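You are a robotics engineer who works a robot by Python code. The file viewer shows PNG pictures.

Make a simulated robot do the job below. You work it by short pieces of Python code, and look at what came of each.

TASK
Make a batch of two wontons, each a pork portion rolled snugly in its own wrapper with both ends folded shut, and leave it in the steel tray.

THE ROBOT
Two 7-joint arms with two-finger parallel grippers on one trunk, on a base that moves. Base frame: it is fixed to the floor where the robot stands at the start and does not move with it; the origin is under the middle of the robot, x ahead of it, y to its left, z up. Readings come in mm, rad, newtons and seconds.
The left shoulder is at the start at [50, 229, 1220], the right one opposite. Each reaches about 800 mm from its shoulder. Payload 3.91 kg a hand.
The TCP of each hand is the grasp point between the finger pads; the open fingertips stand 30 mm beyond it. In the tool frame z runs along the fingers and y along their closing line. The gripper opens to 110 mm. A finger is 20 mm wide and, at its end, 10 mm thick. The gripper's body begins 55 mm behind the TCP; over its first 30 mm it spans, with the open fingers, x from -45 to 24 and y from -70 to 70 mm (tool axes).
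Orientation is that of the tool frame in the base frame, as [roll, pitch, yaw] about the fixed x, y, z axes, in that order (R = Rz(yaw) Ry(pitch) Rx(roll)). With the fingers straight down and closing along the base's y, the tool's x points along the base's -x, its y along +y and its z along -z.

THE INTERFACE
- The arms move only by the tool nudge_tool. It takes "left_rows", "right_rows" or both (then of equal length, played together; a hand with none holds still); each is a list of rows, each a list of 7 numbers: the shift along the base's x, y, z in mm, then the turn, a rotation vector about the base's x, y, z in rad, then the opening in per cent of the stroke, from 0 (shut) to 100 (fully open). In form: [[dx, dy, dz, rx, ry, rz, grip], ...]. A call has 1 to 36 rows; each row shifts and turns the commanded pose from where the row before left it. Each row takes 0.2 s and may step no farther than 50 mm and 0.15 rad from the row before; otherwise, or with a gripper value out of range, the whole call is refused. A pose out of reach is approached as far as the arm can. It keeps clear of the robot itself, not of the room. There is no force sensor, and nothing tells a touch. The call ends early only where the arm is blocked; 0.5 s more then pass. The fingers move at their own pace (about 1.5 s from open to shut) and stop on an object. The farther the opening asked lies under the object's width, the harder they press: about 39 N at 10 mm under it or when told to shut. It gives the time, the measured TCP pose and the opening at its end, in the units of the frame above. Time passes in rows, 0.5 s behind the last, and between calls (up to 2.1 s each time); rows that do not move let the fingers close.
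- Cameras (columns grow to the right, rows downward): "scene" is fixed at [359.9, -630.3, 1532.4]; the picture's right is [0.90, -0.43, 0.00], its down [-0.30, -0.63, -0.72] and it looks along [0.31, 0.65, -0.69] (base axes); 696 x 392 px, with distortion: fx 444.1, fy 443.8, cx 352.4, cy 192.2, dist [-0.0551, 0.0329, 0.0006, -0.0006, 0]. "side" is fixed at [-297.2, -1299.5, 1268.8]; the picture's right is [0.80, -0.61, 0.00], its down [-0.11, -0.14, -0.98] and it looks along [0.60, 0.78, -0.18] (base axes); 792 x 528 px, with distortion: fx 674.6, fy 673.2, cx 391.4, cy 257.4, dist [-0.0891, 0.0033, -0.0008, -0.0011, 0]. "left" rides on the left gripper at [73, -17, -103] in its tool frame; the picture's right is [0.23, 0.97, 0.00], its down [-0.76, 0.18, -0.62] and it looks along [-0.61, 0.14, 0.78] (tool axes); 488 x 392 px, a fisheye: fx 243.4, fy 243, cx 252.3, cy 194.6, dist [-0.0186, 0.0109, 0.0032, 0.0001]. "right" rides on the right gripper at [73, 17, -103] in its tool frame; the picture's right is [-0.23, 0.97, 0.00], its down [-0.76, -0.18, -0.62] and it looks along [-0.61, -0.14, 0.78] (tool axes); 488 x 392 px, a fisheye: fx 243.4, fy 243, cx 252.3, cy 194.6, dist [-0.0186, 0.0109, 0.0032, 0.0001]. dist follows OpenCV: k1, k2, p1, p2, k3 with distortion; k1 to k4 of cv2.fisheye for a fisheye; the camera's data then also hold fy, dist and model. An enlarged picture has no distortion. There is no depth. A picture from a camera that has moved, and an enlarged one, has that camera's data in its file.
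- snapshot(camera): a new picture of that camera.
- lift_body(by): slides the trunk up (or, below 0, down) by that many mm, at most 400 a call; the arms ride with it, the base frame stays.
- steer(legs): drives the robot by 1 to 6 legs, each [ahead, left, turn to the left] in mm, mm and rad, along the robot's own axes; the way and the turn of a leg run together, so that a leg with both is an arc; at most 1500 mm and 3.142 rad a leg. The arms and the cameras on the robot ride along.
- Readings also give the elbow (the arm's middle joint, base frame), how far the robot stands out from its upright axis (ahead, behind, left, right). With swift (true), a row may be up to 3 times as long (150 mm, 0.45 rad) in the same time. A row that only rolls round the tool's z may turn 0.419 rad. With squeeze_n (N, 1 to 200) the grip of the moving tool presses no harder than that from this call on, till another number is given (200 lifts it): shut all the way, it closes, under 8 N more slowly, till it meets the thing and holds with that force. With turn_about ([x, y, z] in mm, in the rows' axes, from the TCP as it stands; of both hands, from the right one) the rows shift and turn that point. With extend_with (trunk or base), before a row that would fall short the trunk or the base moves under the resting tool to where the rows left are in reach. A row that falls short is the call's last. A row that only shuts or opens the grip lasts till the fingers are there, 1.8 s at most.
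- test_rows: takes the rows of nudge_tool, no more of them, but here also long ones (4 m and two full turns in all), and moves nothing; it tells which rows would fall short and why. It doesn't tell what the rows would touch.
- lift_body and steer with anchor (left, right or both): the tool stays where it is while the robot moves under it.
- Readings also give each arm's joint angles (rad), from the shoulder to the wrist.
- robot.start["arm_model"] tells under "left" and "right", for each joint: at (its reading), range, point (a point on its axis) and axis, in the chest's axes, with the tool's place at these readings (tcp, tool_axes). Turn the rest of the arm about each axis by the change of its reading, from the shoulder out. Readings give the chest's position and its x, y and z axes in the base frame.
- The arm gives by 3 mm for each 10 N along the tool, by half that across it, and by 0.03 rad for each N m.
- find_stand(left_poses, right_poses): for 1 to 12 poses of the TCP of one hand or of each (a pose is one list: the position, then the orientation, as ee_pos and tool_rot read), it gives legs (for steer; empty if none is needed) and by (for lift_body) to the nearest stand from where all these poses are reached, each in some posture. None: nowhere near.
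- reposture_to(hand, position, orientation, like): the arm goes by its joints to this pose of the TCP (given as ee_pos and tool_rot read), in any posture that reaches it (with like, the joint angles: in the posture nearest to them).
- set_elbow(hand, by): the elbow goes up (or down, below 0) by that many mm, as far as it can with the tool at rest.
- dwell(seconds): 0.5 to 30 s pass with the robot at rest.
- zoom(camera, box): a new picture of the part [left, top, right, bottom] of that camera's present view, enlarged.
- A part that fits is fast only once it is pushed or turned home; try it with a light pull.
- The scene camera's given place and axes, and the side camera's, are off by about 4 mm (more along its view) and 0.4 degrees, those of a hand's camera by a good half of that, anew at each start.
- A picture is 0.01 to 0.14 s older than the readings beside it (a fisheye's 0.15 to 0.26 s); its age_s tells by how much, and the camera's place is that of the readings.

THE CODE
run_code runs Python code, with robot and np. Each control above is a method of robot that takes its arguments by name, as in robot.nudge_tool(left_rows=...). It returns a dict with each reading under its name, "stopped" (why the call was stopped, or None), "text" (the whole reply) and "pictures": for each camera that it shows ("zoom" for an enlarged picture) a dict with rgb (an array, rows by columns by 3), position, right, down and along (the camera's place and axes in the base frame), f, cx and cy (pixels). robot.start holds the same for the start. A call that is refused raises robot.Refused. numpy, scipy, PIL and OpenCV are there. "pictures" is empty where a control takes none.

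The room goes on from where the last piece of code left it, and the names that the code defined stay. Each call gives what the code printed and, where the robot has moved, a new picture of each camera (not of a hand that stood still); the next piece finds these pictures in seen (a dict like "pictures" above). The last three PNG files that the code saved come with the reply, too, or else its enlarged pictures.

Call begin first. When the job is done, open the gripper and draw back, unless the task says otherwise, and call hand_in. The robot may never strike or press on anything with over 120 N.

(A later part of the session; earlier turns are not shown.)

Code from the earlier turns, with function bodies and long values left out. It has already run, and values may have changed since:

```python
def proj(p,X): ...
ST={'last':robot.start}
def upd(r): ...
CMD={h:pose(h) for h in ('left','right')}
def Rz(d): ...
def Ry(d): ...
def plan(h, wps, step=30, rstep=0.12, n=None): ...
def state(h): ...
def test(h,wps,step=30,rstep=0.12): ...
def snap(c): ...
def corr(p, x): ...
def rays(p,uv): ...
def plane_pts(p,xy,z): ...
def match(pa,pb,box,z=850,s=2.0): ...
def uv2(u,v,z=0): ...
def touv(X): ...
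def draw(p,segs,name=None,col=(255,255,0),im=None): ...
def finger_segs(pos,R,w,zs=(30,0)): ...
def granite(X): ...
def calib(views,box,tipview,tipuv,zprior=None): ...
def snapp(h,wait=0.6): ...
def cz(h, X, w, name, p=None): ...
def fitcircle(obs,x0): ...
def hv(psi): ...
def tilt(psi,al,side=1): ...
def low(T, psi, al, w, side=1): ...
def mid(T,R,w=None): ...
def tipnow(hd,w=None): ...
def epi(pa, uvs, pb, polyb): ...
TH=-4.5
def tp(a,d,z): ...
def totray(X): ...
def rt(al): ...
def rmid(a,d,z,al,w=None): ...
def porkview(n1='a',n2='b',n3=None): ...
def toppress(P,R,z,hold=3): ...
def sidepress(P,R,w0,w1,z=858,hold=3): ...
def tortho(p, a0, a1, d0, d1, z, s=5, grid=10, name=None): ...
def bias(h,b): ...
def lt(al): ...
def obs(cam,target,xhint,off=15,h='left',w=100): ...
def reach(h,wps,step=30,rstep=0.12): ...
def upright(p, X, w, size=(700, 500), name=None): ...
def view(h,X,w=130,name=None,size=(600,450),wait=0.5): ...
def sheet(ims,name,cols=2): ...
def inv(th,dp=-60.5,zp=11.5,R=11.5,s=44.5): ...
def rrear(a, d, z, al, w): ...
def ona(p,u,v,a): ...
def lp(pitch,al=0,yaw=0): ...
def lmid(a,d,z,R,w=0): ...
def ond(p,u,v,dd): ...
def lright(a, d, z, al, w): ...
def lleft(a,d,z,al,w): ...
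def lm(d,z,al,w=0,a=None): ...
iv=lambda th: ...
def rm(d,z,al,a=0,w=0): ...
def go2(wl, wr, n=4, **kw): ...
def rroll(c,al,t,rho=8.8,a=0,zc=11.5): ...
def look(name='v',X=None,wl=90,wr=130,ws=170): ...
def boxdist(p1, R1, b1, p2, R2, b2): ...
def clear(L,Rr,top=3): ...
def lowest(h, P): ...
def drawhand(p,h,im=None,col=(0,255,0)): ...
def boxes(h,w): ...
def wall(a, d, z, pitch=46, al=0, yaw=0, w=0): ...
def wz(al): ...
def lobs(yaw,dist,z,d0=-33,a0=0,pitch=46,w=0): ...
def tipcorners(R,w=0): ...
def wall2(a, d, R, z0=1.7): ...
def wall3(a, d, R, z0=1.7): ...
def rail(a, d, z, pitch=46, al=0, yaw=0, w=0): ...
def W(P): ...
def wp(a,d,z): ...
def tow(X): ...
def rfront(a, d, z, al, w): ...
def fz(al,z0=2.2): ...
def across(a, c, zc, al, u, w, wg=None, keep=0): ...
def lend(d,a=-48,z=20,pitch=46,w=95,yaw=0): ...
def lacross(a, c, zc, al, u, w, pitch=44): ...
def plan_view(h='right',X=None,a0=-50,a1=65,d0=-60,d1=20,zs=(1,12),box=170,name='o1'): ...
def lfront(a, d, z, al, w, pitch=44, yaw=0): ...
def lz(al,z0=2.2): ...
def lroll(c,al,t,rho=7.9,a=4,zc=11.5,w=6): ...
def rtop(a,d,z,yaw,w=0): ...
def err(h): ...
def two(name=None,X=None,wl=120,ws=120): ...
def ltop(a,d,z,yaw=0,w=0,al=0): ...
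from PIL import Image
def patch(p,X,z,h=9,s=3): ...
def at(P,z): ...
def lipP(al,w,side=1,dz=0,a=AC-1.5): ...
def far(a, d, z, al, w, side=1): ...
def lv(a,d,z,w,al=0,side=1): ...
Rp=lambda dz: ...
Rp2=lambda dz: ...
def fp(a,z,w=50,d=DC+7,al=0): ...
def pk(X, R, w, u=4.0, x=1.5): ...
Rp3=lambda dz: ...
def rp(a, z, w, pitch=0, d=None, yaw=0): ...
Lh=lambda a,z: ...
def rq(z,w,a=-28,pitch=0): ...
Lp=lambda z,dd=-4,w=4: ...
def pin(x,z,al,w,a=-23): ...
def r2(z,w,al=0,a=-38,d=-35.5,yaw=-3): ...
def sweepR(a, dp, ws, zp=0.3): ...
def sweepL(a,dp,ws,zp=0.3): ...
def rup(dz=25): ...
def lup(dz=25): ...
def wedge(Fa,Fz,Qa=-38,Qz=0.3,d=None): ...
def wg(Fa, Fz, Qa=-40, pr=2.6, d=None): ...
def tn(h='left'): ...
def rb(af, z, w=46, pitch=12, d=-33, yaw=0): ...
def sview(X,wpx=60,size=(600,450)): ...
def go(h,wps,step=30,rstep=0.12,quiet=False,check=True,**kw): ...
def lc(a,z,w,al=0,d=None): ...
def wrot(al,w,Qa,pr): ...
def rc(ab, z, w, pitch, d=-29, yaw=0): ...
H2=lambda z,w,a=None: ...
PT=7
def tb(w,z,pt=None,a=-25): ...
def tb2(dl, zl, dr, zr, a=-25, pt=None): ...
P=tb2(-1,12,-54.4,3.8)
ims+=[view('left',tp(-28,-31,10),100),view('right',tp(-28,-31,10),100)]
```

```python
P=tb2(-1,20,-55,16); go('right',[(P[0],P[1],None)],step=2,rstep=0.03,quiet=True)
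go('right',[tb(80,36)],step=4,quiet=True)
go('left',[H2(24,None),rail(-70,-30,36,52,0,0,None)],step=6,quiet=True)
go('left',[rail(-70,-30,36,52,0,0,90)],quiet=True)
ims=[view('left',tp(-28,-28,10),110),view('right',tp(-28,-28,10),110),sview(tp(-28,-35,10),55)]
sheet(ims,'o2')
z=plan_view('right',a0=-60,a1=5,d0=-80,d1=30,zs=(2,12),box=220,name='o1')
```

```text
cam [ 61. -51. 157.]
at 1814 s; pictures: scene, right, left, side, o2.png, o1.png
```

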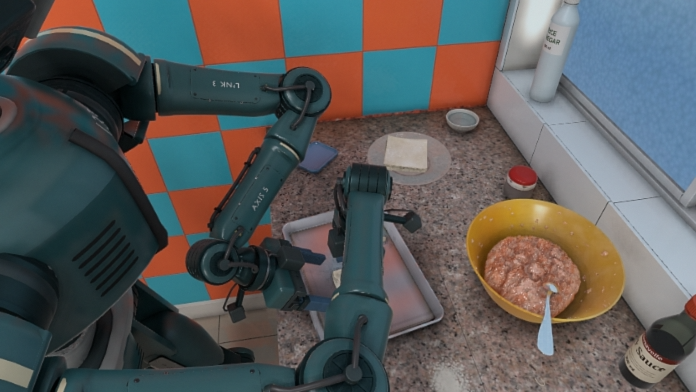

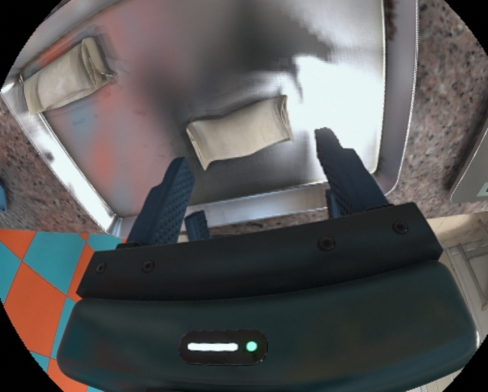

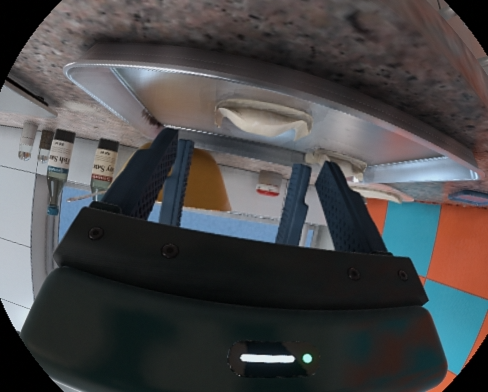

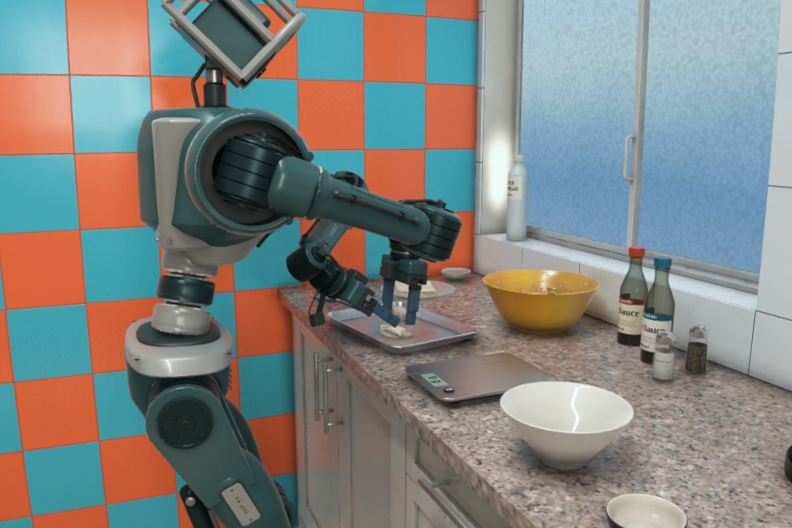

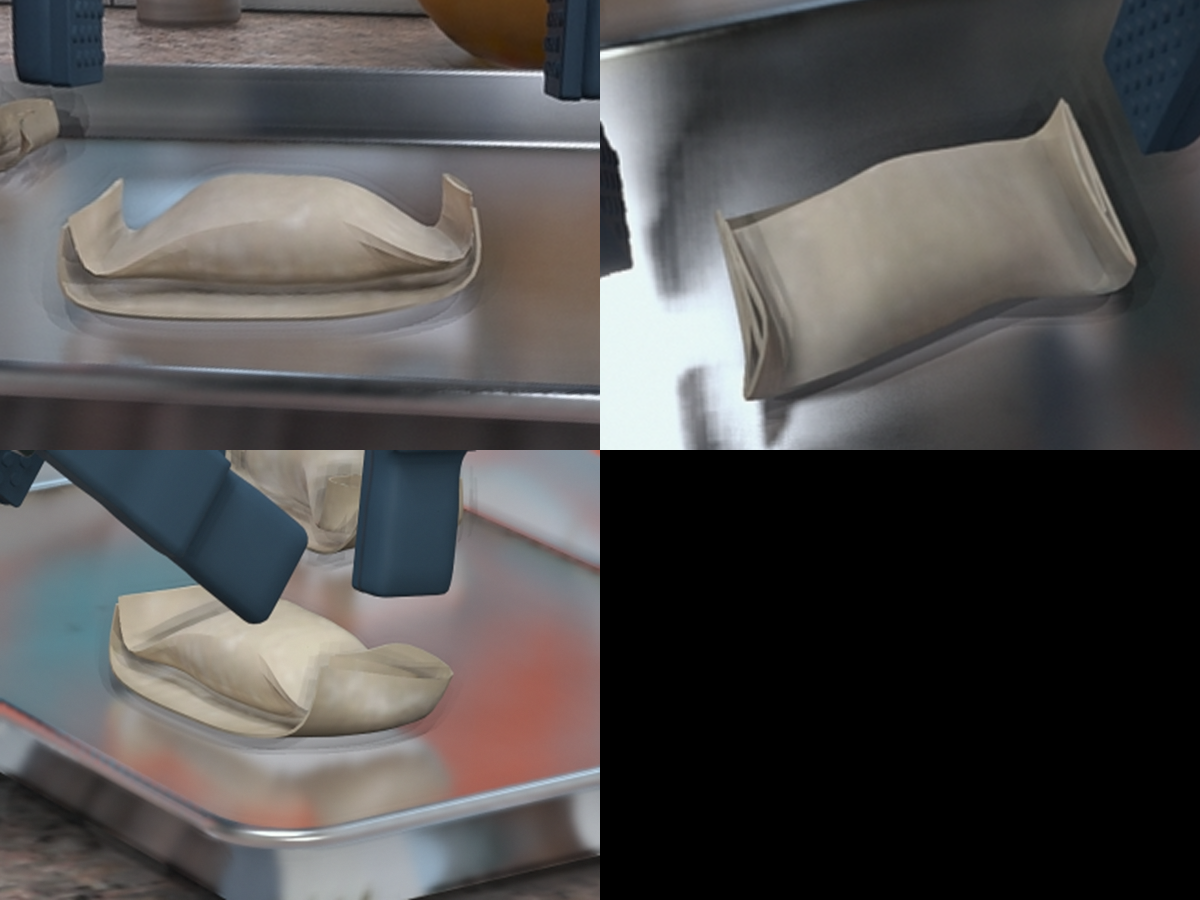

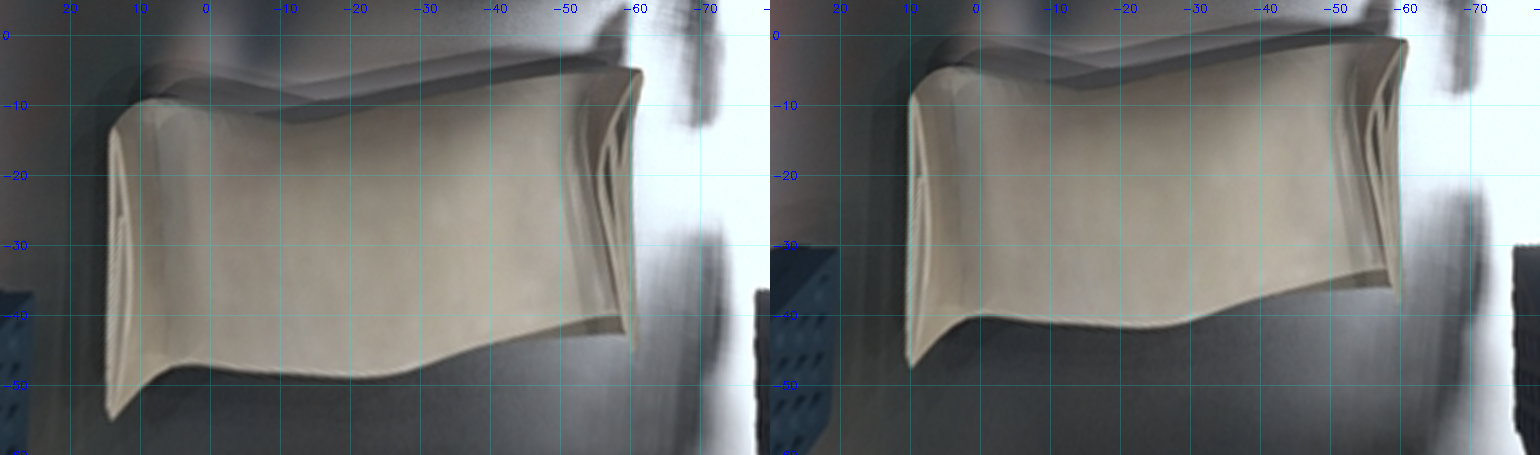

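```python
A2=-24.5; D2=-25.5; YW=5
def tb(w,z,pt=None,a=None,d=None): return rp((A2 if a is None else a)+0.6,z,w,PT if pt is None else pt,(D2 if d is None else d)-1.6,YW)
H2=lambda z,w,d=-27: rail(A2-4.5,d-0.5,z,54,0,0,w)
print(clear(H2(17,2),tb(48,1),2))
go('left',[rail(-70,-27,36,52,0,0,2)],quiet=True); upd(robot.dwell(seconds=1.0))
go('right',[tb(84,30)],quiet=True)
go('left',[H2(28,2)],step=10,quiet=True)
go('left',[H2(16.5,2)],step=2,quiet=True); tn()
go('right',[tb(84,1.2)],step=4,quiet=True); tn('right')
go('right',[tb(72,1.2),tb(66,2.5),tb(60,5.5),tb(54,8.5)],step=1,quiet=True); upd(robot.dwell(seconds=0.5)); tn('right')
ims=[view('left',tp(-25,-26,10),100),view('right',tp(-25,-26,10),100),sview(tp(-25,-35,10),55)]
sheet(ims,'o2')
```

```text
[(7.8, 'fA', 'fB'), (7.9, 'box', 'box')]
[[-21.1, -28.3, 24.8], [-21.1, -28.3, 24.8]]
[[-27.1, 16.3, 1.9], [-20.6, -67.2, 1.7]]
[[-25.9, 1.0, 7.2], [-21.8, -52.9, 7.2]]
at 1826 s; pictures: scene, right, left, side, o2.png
```

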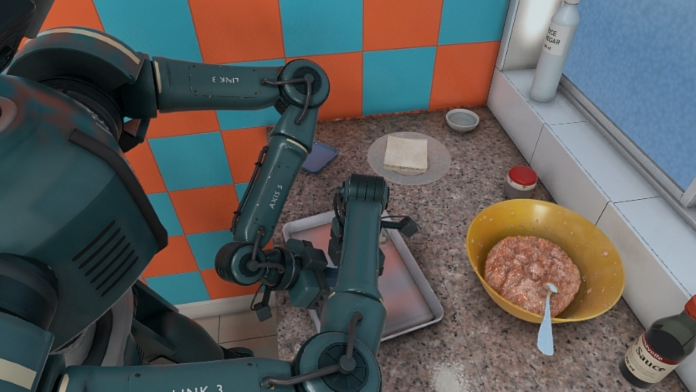

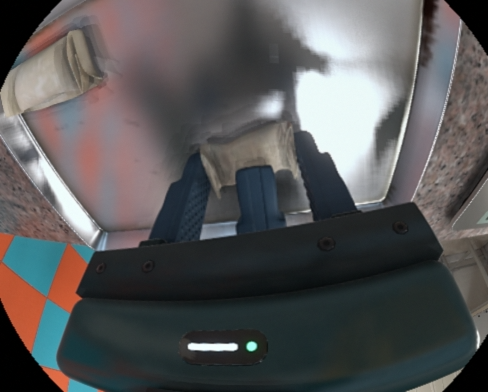

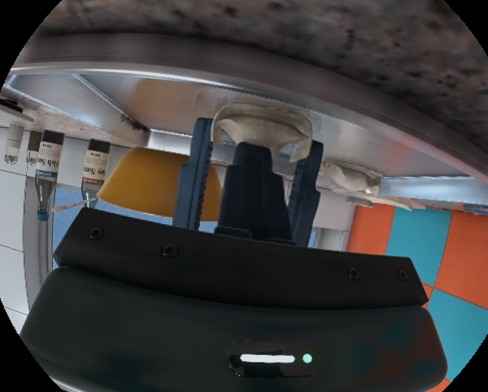

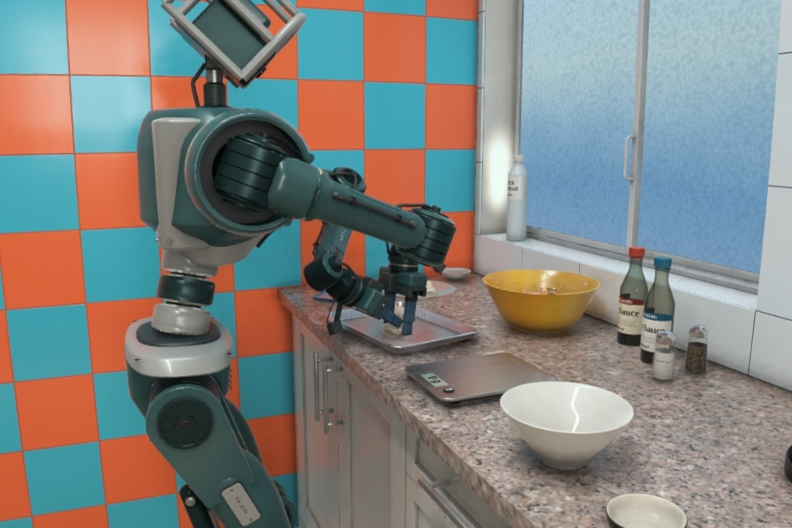

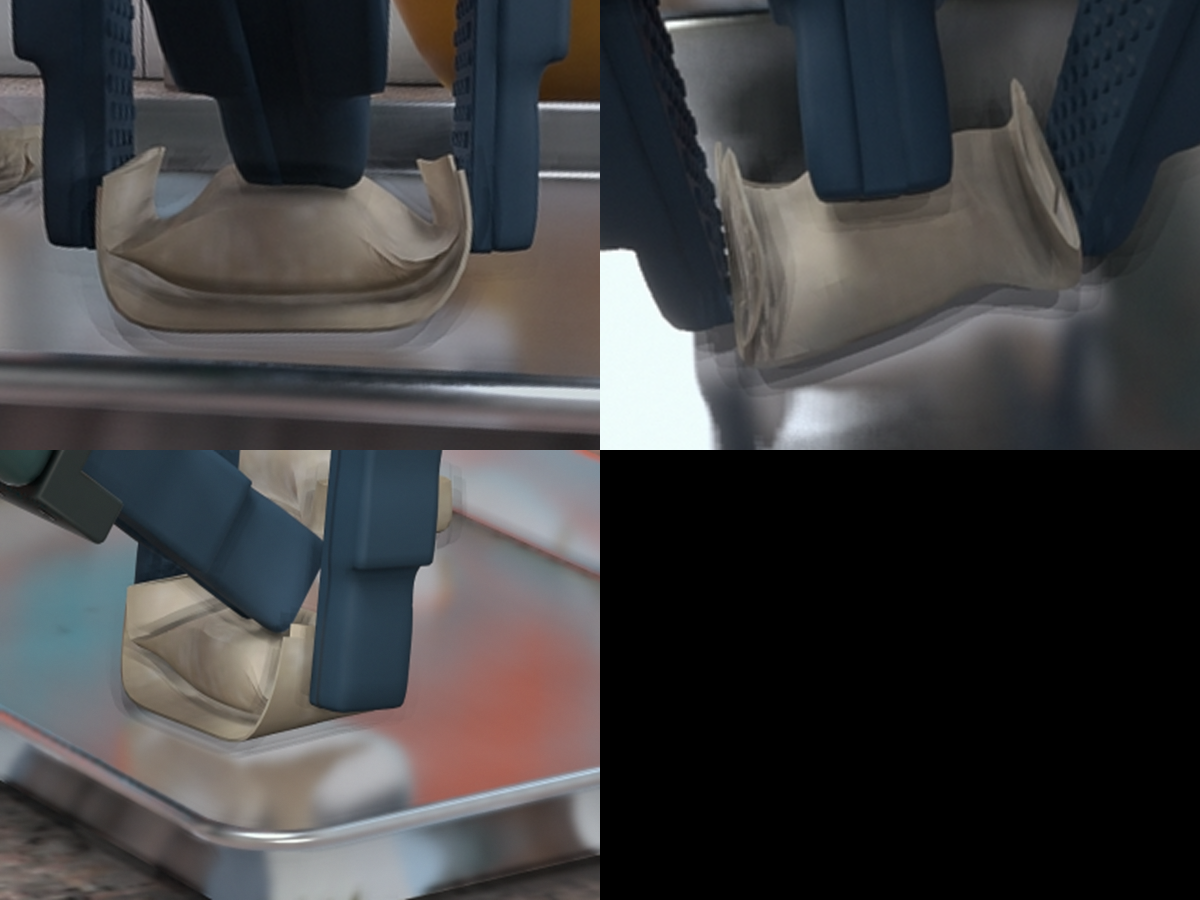

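```python
go('right',[tb(54,5),tb(50,5)],step=0.8,quiet=True); upd(robot.dwell(seconds=0.5)); tn('right')
ims=[view('left',tp(-25,-26,10),100),view('right',tp(-25,-26,10),100)]
go('right',[tb(46,5.5)],step=0.8,quiet=True); upd(robot.dwell(seconds=0.7)); tn('right')
ims+=[view('left',tp(-25,-26,10),100),view('right',tp(-25,-26,10),100)]
sheet(ims,'o2')
```

```text
[[-27.4, 0.5, 4.1], [-23.6, -49.6, 4.1]]
[[-26.9, -3.8, 4.1], [-23.7, -45.1, 4.1]]
at 1831 s; pictures: scene, right, side, o2.png
```

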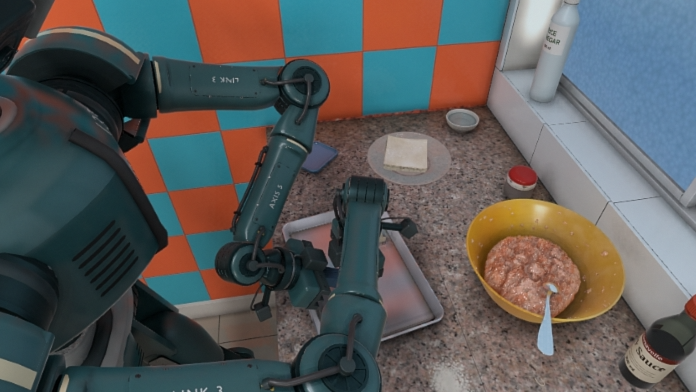

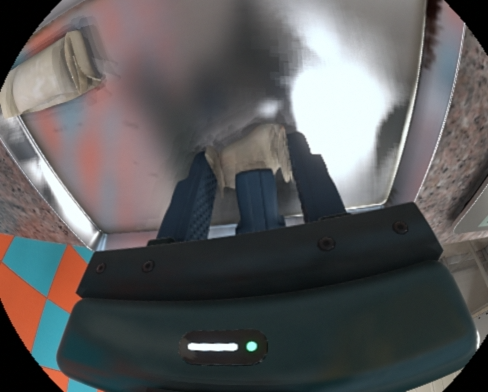

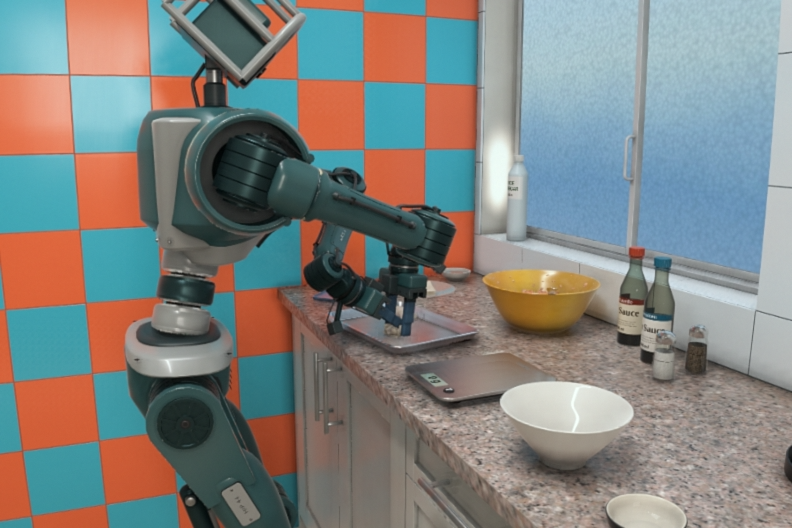

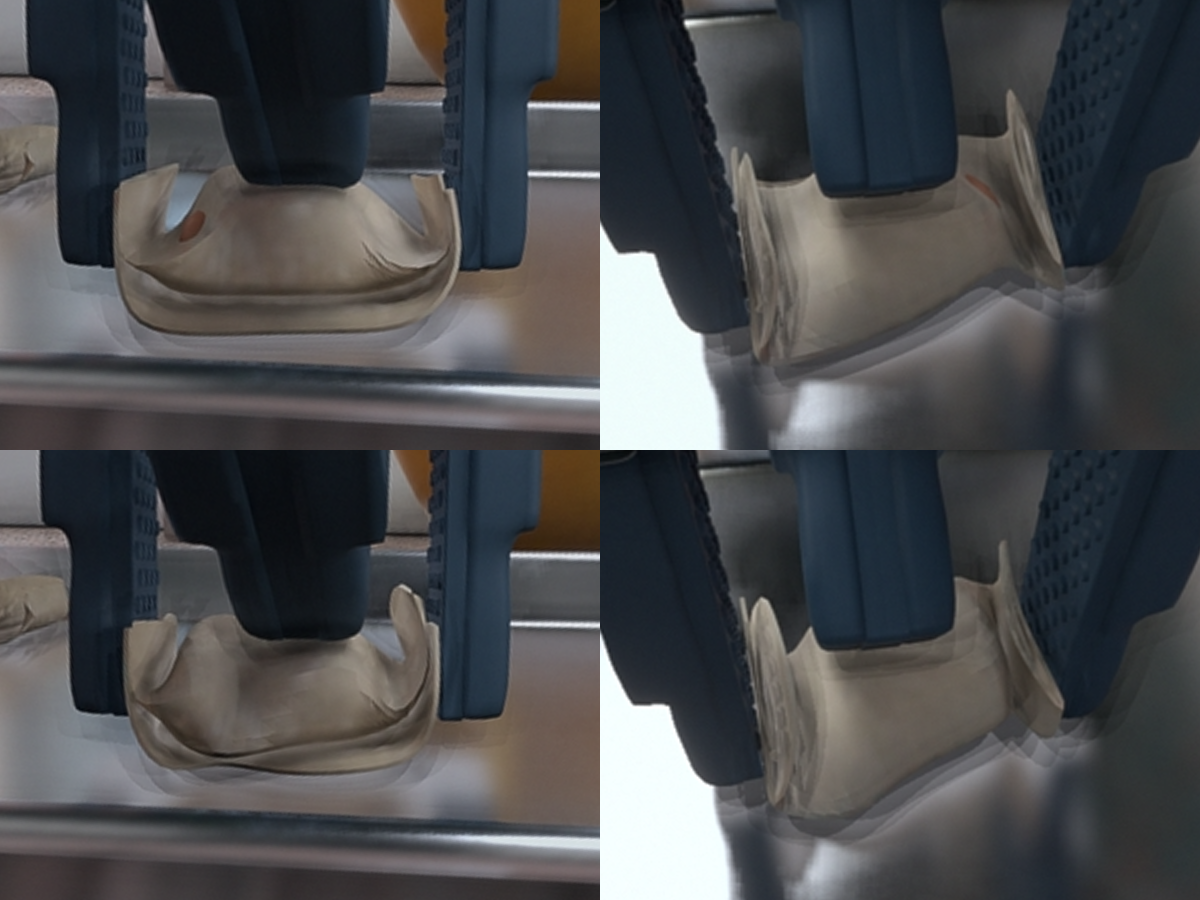

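```python
print(ST['last']['right_gripper_width'])
go('right',[tb(56,4.5),tb(66,3.5),tb(84,3.5)],step=1,quiet=True); upd(robot.dwell(seconds=0.7))
go('right',[tb(84,36)],step=6,quiet=True)
go('left',[H2(24,None),rail(-70,-27,36,52,0,0,None)],step=6,quiet=True)
go('left',[rail(-70,-27,36,52,0,0,90)],quiet=True)
ims=[view('left',tp(-25,-26,10),110),view('right',tp(-25,-26,10),110),sview(tp(-25,-30,10),55)]
sheet(ims,'o2')
z=plan_view('right',a0=-60,a1=5,d0=-80,d1=30,zs=(2,14),box=220,name='o1')
```

```text
45.8
cam [ 64. -39. 156.]
at 1840 s; pictures: scene, right, left, side, o2.png, o1.png
```

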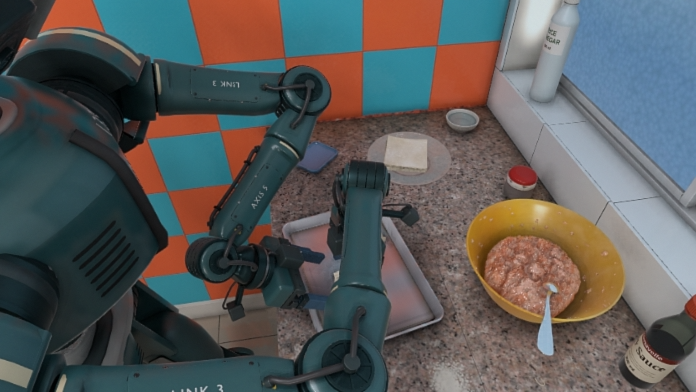

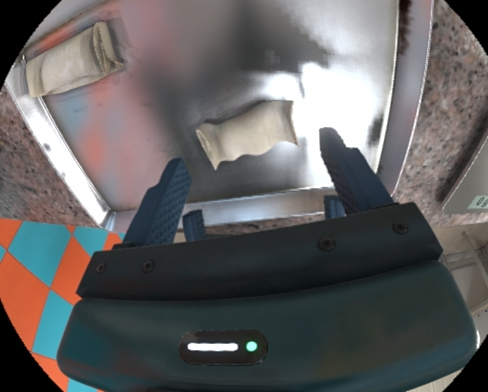

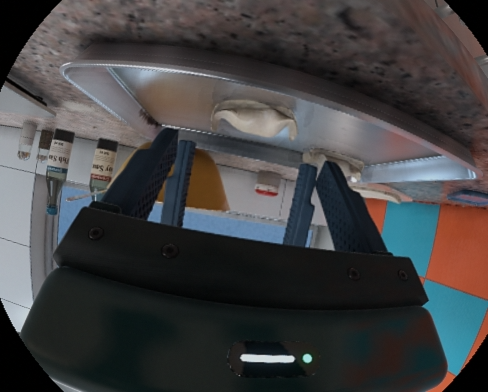

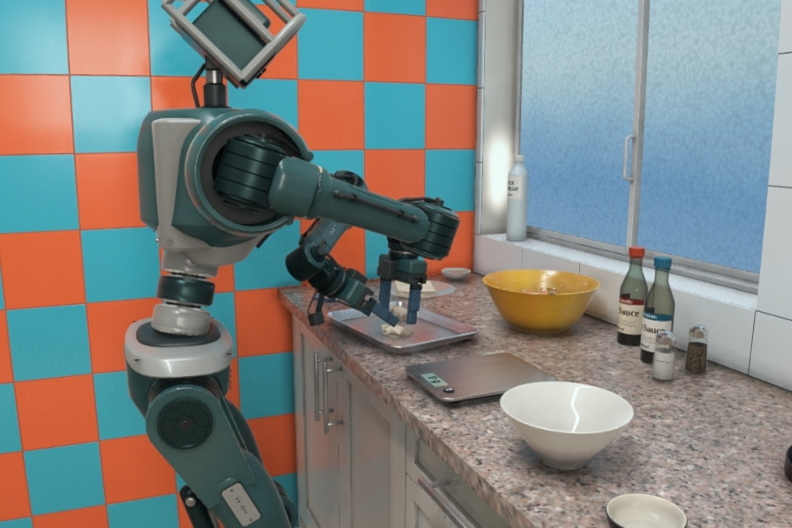

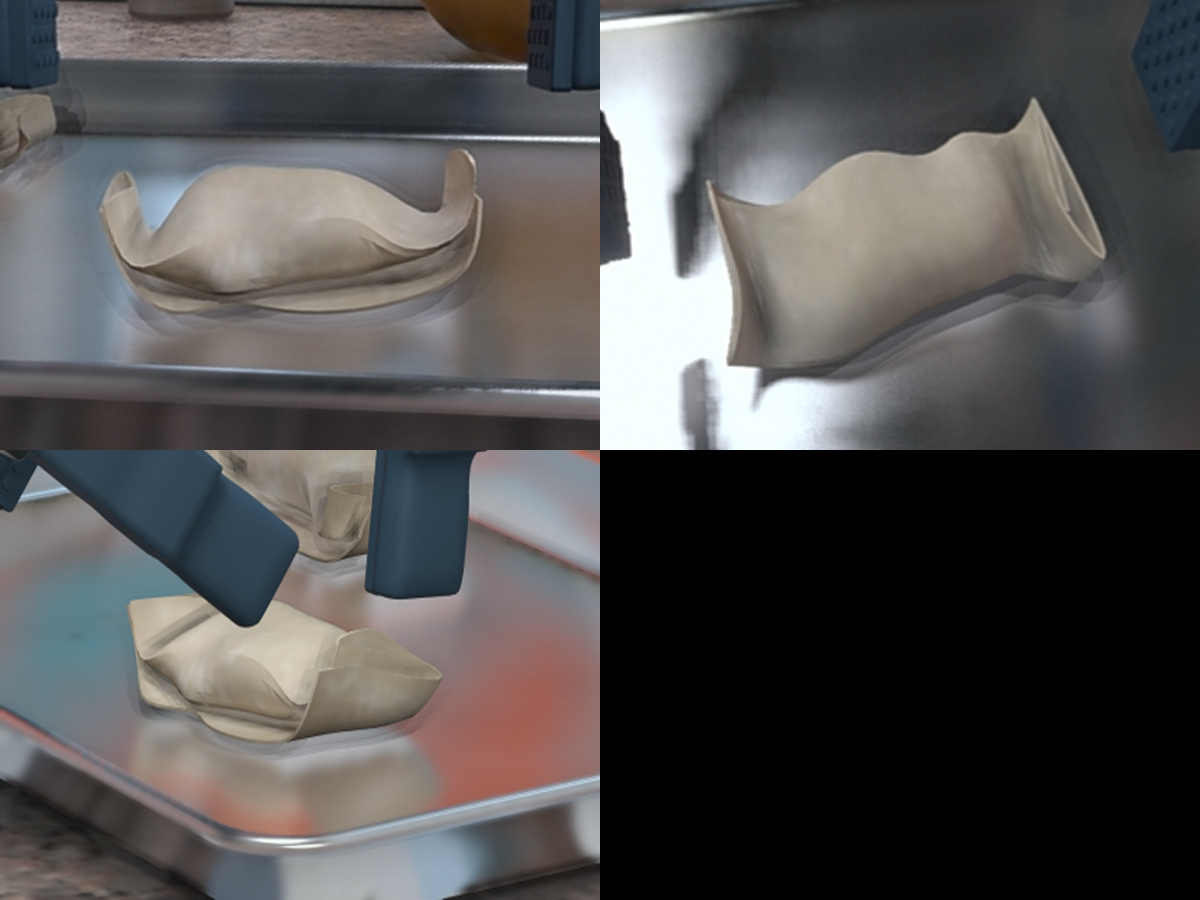

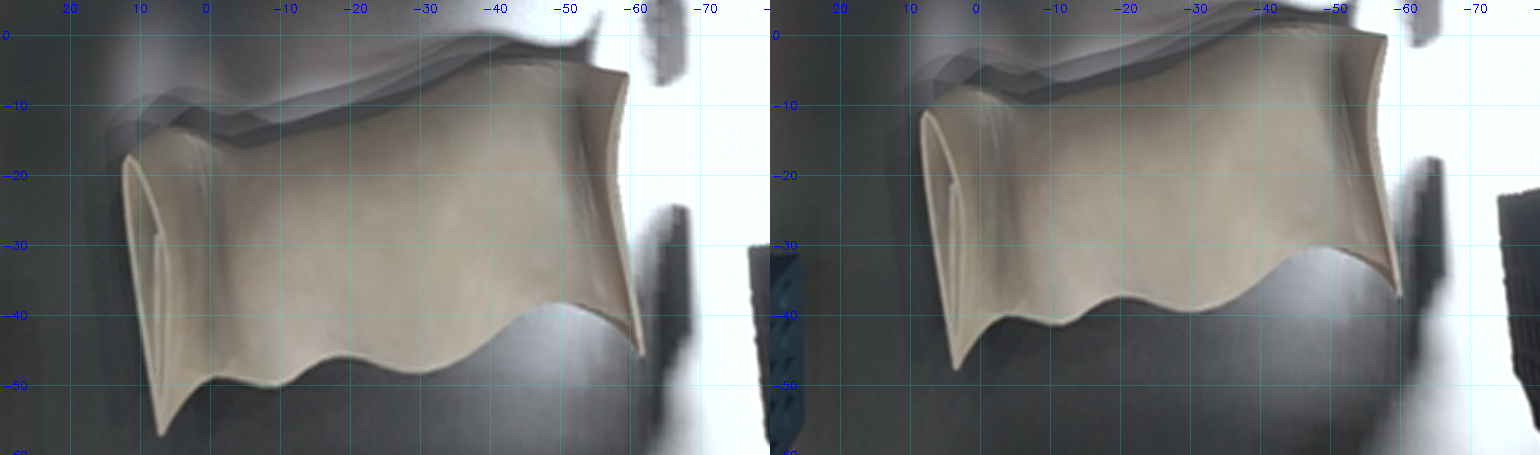

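```python
import inspect
tn('left'); tn('right')
```

```text
[[-61.1, -71.1, 44.8], [-60.7, 19.1, 44.1]]
[[-27.4, 17.3, 35.7], [-21.0, -66.9, 35.3]]
at 1840 s; pictures: none, as the robot has not moved
```

```python
X2=tp(-23,-26,10); X1=tp(60,88,10)
ims=[view('left',X2,110),view('right',X2,110),sview(X2,60),sview(X1,60)]
sheet(ims,'o1')
z=robot.zoom(camera='scene',box=[0,0,696,392])
s=robot.snapshot(camera='scene')['pictures']['scene']
u,v=np.ravel(proj(s,tp(0,0,0)))[:2]; print(u,v)
z=robot.zoom(camera='scene',box=[u-90,v-70,u+90,v+70])['pictures']['zoom']
Image.fromarray(z['rgb']).save('o2.png')
```

```text
357.27800068586396 271.26754063916877
at 1841 s; pictures: scene, side, o1.png, o2.png
```

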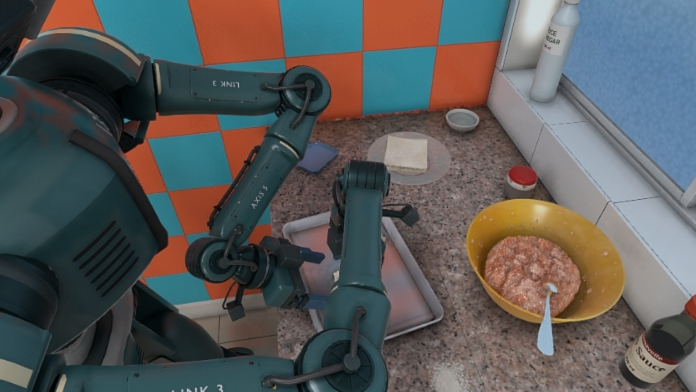

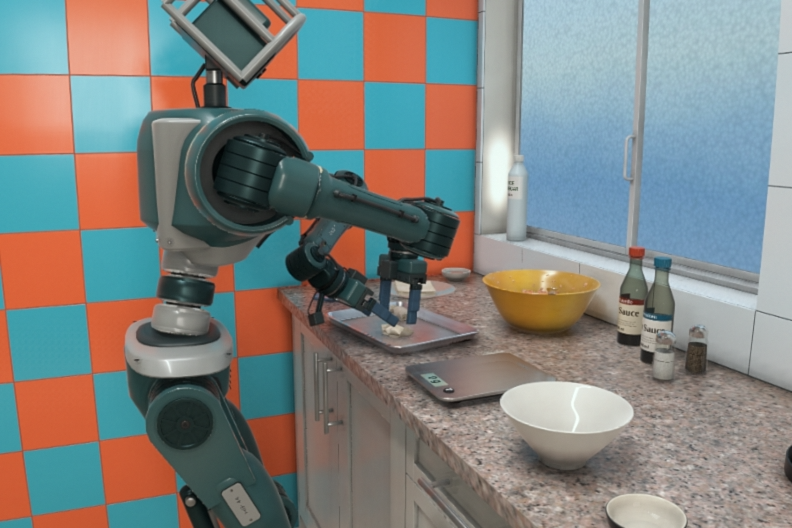

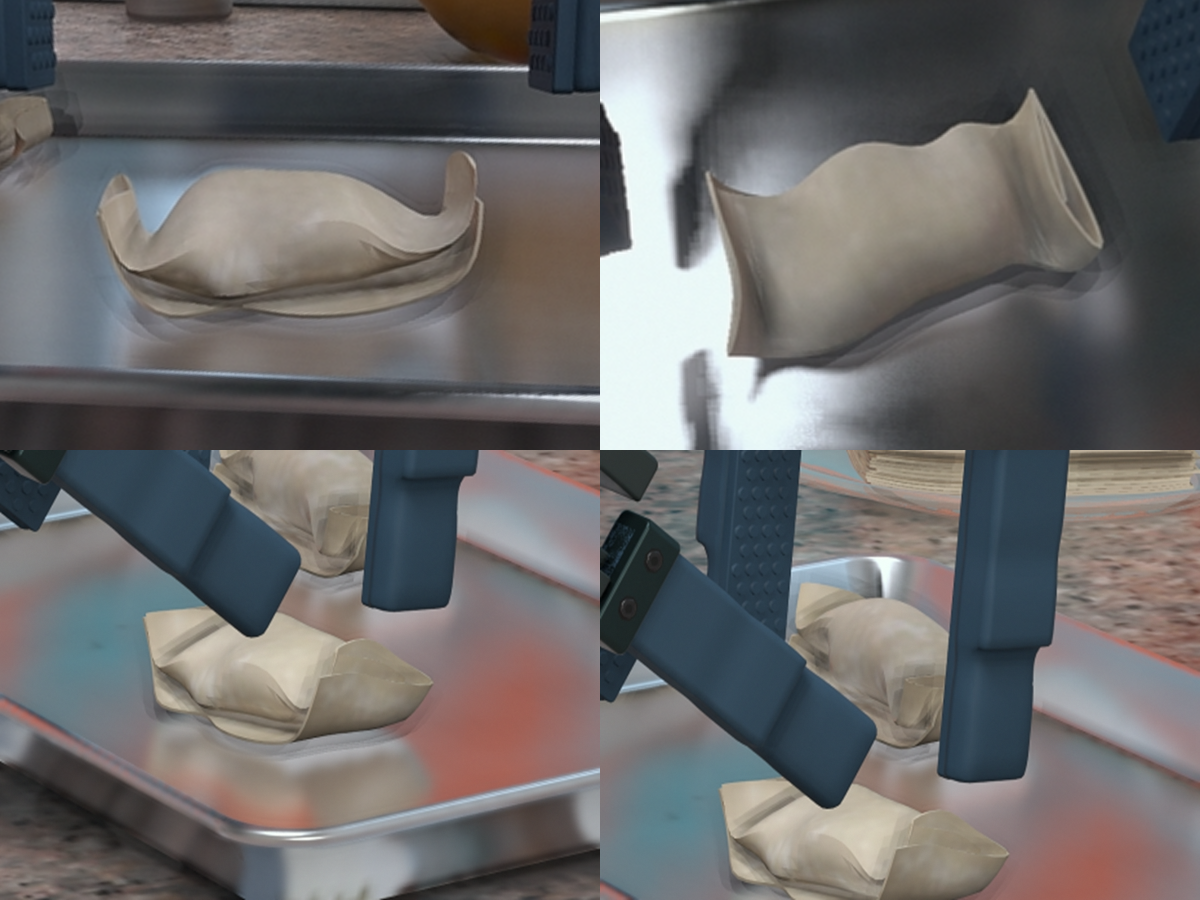

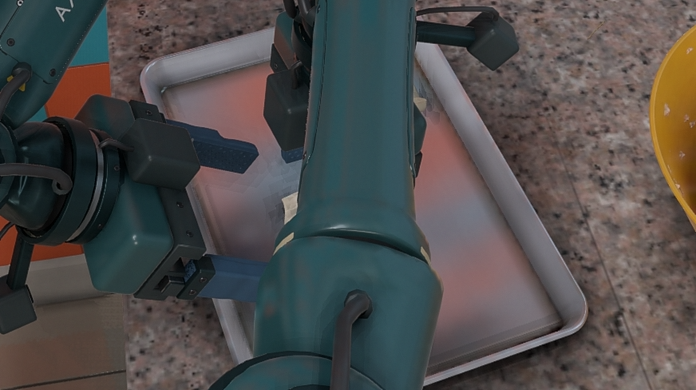

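```python
go('right',[tb(84,14)],step=10)
go('right',[tb(72,14)],step=10)
i1=view('left',X2,110)
go('right',[tb(62,14)],step=10)
i2=view('left',X2,110)
go('right',[tb(56,14)],step=10)
i3=view('left',X2,110); i4=view('right',X2,110)
tn('right')
sheet([i1,i2,i3,i4],'o1')
```

```text
right pos [ 554.5 -211.5  895.5] err [-1.203  1.609 -0.276] rerr [ 0.006 -0.006 -0.009] w 84.4 q [ 1.21 -0.05 -1.54  1.29 -1.83  1.57  1.06] elb [415.8, -464.4, 1105.1]
right pos [ 554.5 -211.5  895.4] err [-1.203  1.609 -0.376] rerr [ 0.006 -0.006 -0.009] w 72.4 q [ 1.21 -0.05 -1.54  1.29 -1.83  1.57  1.06] elb [415.8, -464.4, 1105.1]
right pos [ 554.5 -211.5  895.5] err [-1.203  1.609 -0.276] rerr [ 0.006 -0.006 -0.009] w 59.7 q [ 1.21 -0.05 -1.54  1.29 -1.83  1.57  1.06] elb [415.8, -464.4, 1105.1]
right pos [ 554.5 -211.5  895.5] err [-1.203  1.609 -0.276] rerr [ 0.006 -0.006 -0.009] w 56.3 q [ 1.21 -0.05 -1.54  1.29 -1.83  1.57  1.06] elb [415.8, -464.4, 1105.1]
[[-27.2, 2.7, 13.9], [-22.9, -53.4, 13.5]]
at 1846 s; pictures: scene, right, side, o1.png
```

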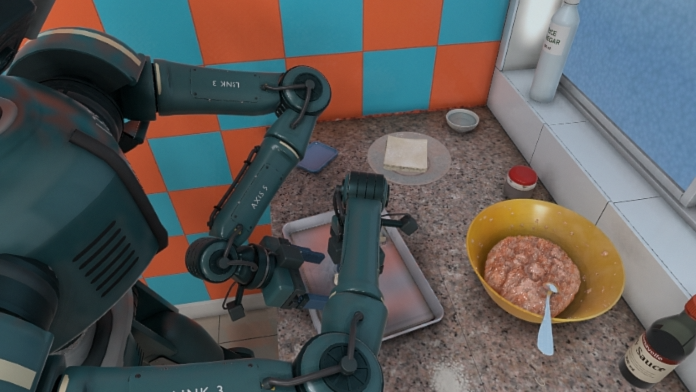

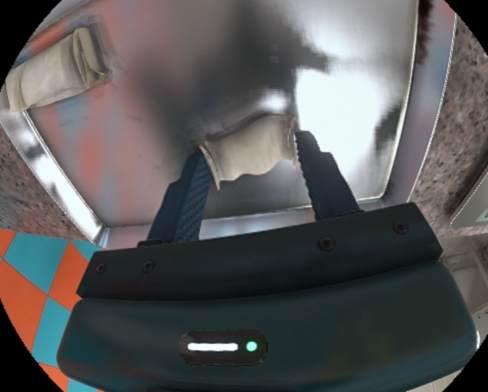

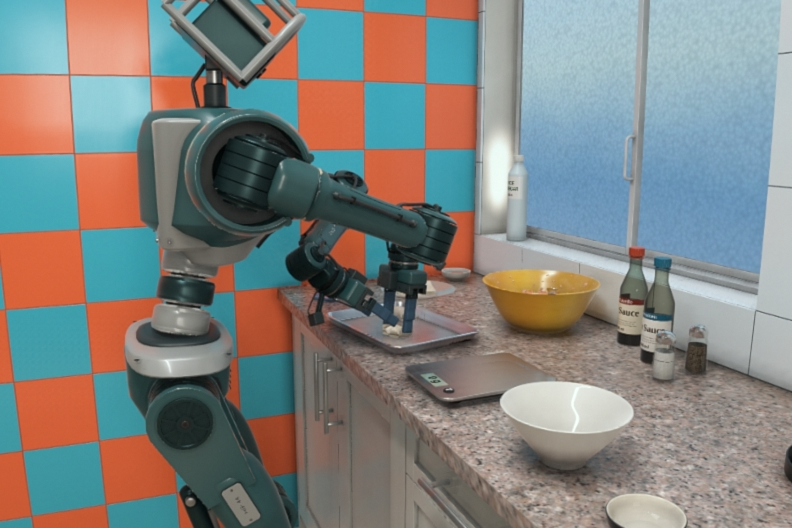

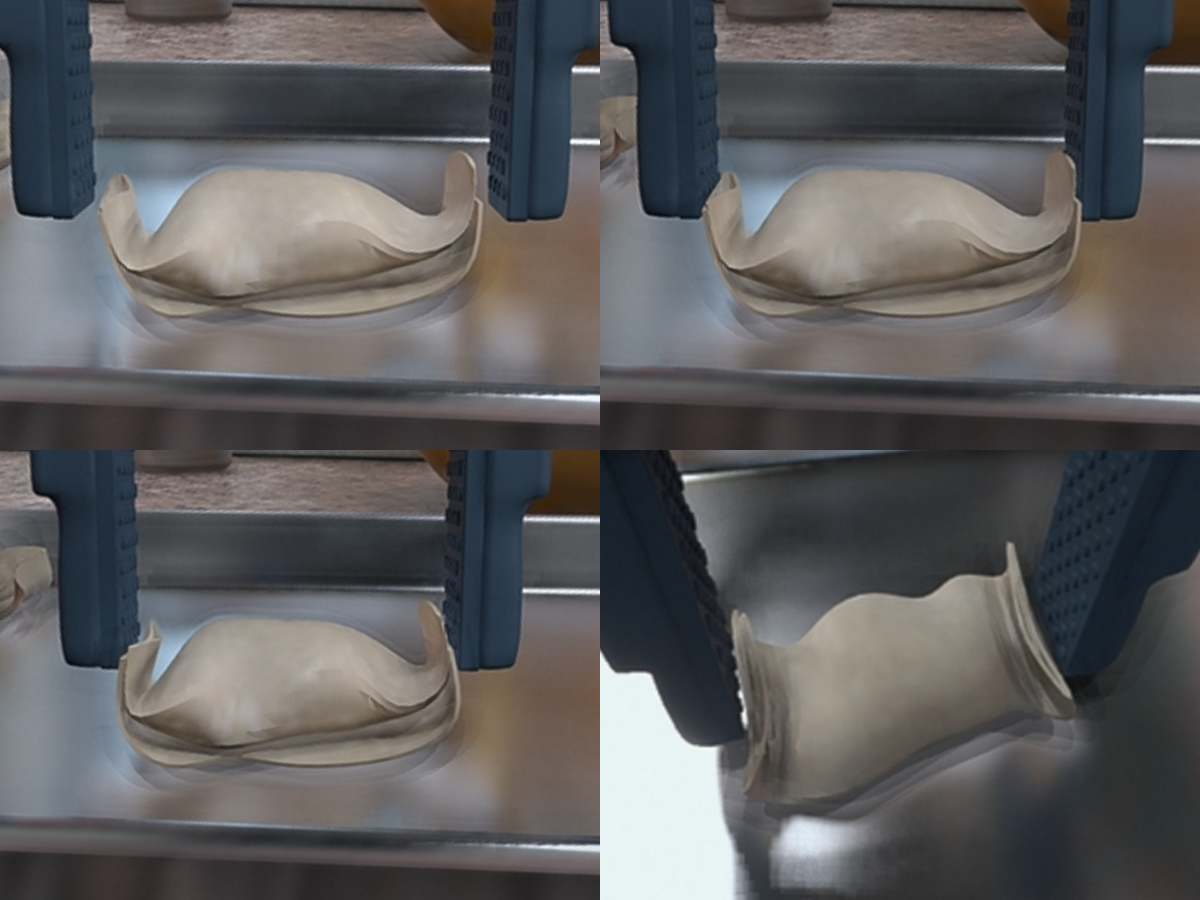

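```python
go('right',[tb(76,14)],step=10,quiet=True)
go('right',[tb(76,40)],step=15,quiet=True)
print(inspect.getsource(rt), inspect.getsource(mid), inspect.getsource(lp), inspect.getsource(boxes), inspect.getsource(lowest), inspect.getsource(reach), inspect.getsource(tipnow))
def tL(d,z,tilt,w=60,a=-26,pt=None):
    # right hand: pad edge of its left finger at (d,z); body leans to +d by tilt
    t=np.radians(tilt); return tb2(d,z,d-w*np.cos(t),z+w*np.sin(t),a,pt)
def tR(d,z,tilt,w=60,a=-22,pt=None):
    t=np.radians(tilt); return tb2(d+w*np.cos(t),z+w*np.sin(t),d,z,a,pt)
for w in (30,50):
  for wl in (90,108):
    Ls=rail(-24,-57+wl/2,3,54,0,0,wl)
    for P in [(12,21,35),(0,17,35),(0,12,28),(1,7,20)]:
        print(w,wl,P,clear(Ls,tL(*P,w=w),2))
print(reach('right',[tL(12,40,35,40),tL(12,21,35,40),tL(1,7,20,40)],30,0.12))
```

```text
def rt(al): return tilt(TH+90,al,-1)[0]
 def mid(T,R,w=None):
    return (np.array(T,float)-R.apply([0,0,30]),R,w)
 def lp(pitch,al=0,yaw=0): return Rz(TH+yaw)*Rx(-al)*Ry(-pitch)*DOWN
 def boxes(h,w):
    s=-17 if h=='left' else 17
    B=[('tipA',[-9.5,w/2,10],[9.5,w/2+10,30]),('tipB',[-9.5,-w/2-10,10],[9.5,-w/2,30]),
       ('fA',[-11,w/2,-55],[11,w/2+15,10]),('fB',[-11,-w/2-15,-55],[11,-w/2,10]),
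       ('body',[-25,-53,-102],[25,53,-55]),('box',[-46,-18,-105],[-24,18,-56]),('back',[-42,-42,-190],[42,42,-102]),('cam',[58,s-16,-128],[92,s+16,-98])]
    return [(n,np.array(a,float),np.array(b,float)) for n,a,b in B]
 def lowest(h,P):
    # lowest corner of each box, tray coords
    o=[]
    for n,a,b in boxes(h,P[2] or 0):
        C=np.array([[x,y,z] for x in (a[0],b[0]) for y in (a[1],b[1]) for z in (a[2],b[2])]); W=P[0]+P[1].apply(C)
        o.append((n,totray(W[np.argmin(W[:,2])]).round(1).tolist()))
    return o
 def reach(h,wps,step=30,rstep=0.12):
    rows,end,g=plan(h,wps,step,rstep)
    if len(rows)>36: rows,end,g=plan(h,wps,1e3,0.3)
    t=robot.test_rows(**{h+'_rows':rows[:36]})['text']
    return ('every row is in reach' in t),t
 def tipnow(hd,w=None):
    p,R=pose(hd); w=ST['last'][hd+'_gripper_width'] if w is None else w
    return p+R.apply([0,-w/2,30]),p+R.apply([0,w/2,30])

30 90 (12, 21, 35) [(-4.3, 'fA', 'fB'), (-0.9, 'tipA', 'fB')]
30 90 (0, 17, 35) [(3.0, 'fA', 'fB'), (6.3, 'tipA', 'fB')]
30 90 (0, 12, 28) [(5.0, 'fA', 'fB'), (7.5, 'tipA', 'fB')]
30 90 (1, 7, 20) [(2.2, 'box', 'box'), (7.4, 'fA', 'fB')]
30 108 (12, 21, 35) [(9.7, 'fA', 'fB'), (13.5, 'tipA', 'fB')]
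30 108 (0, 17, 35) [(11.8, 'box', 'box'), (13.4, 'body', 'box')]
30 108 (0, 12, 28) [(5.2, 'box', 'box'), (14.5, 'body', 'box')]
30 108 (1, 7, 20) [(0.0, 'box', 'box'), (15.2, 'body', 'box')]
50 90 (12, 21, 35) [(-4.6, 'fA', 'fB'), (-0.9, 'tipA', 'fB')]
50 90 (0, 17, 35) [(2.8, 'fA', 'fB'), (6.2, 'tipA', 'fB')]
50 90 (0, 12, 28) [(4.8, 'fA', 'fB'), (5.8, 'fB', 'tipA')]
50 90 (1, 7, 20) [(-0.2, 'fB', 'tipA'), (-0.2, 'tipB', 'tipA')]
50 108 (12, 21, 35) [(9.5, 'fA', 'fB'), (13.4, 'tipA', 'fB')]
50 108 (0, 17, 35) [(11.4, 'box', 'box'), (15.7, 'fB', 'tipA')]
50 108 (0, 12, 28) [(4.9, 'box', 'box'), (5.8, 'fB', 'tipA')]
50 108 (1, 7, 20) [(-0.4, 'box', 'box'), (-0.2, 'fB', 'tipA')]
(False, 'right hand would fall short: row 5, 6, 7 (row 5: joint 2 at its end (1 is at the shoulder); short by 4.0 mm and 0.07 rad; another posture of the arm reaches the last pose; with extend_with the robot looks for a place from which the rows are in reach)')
at 1847 s; pictures: scene, right, side
```

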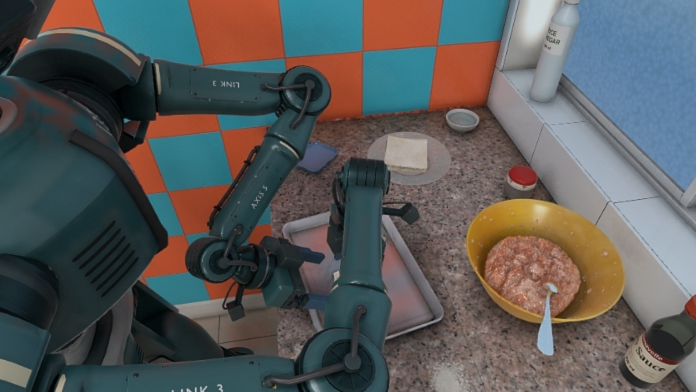

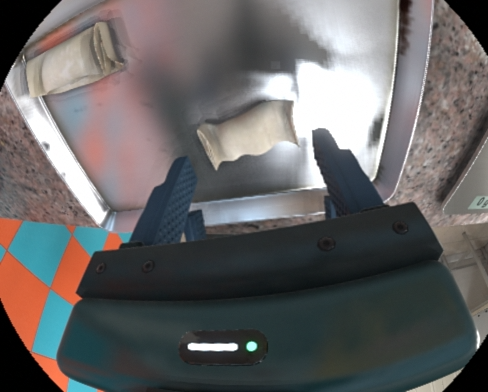

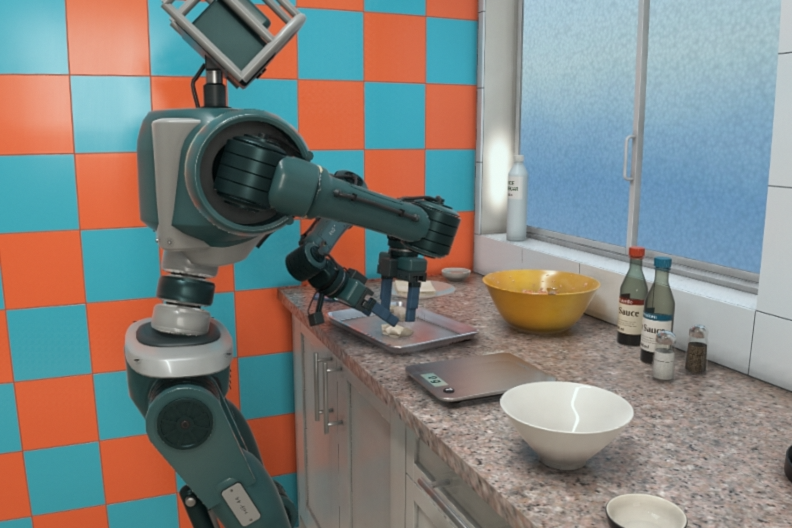

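```python
Lo=(CMD['left'][0],CMD['left'][1],90)
for P in [(6,34,25),(3,22,25),(0,8,20)]: print(clear(Lo,tL(*P,w=56,pt=5),2))
PT=5
go('right',[tL(7,36,25,56)],step=15,rstep=0.08)
go('right',[tL(6,24,25,56)],step=8)
i1=view('left',X2,110); tn('right')
go('right',[tL(3,21,25,56)],step=4,quiet=True)
i2=view('left',X2,110); tn('right')
sheet([i1,i2],'o1')
```

```text
[(22.4, 'tipA', 'fB'), (23.9, 'tipA', 'tipB')]
[(23.5, 'tipA', 'fB'), (25.0, 'tipB', 'tipA')]
[(24.9, 'tipA', 'fB'), (24.9, 'tipB', 'fA')]
right pos [ 554.1 -191.9  926.6] err [-0.552  1.784 -0.319] rerr [ 0.006 -0.005 -0.002] w 56.4 q [ 1.32 -0.35 -1.68  1.02 -1.84  1.86  1.18] elb [430.5, -374.9, 1145.3]
right pos [ 554.3 -193.   914.3] err [-0.273  1.681 -0.619] rerr [ 0.006 -0.005 -0.002] w 56.4 q [ 1.3  -0.36 -1.7   1.   -1.85  1.84  1.17] elb [425.9, -373.4, 1141.0]
[[-26.5, 6.6, 23.7], [-24.5, -44.7, 47.1]]
[[-28.4, 2.2, 20.2], [-26.6, -49.1, 43.6]]
at 1851 s; pictures: scene, right, side, o1.png
```

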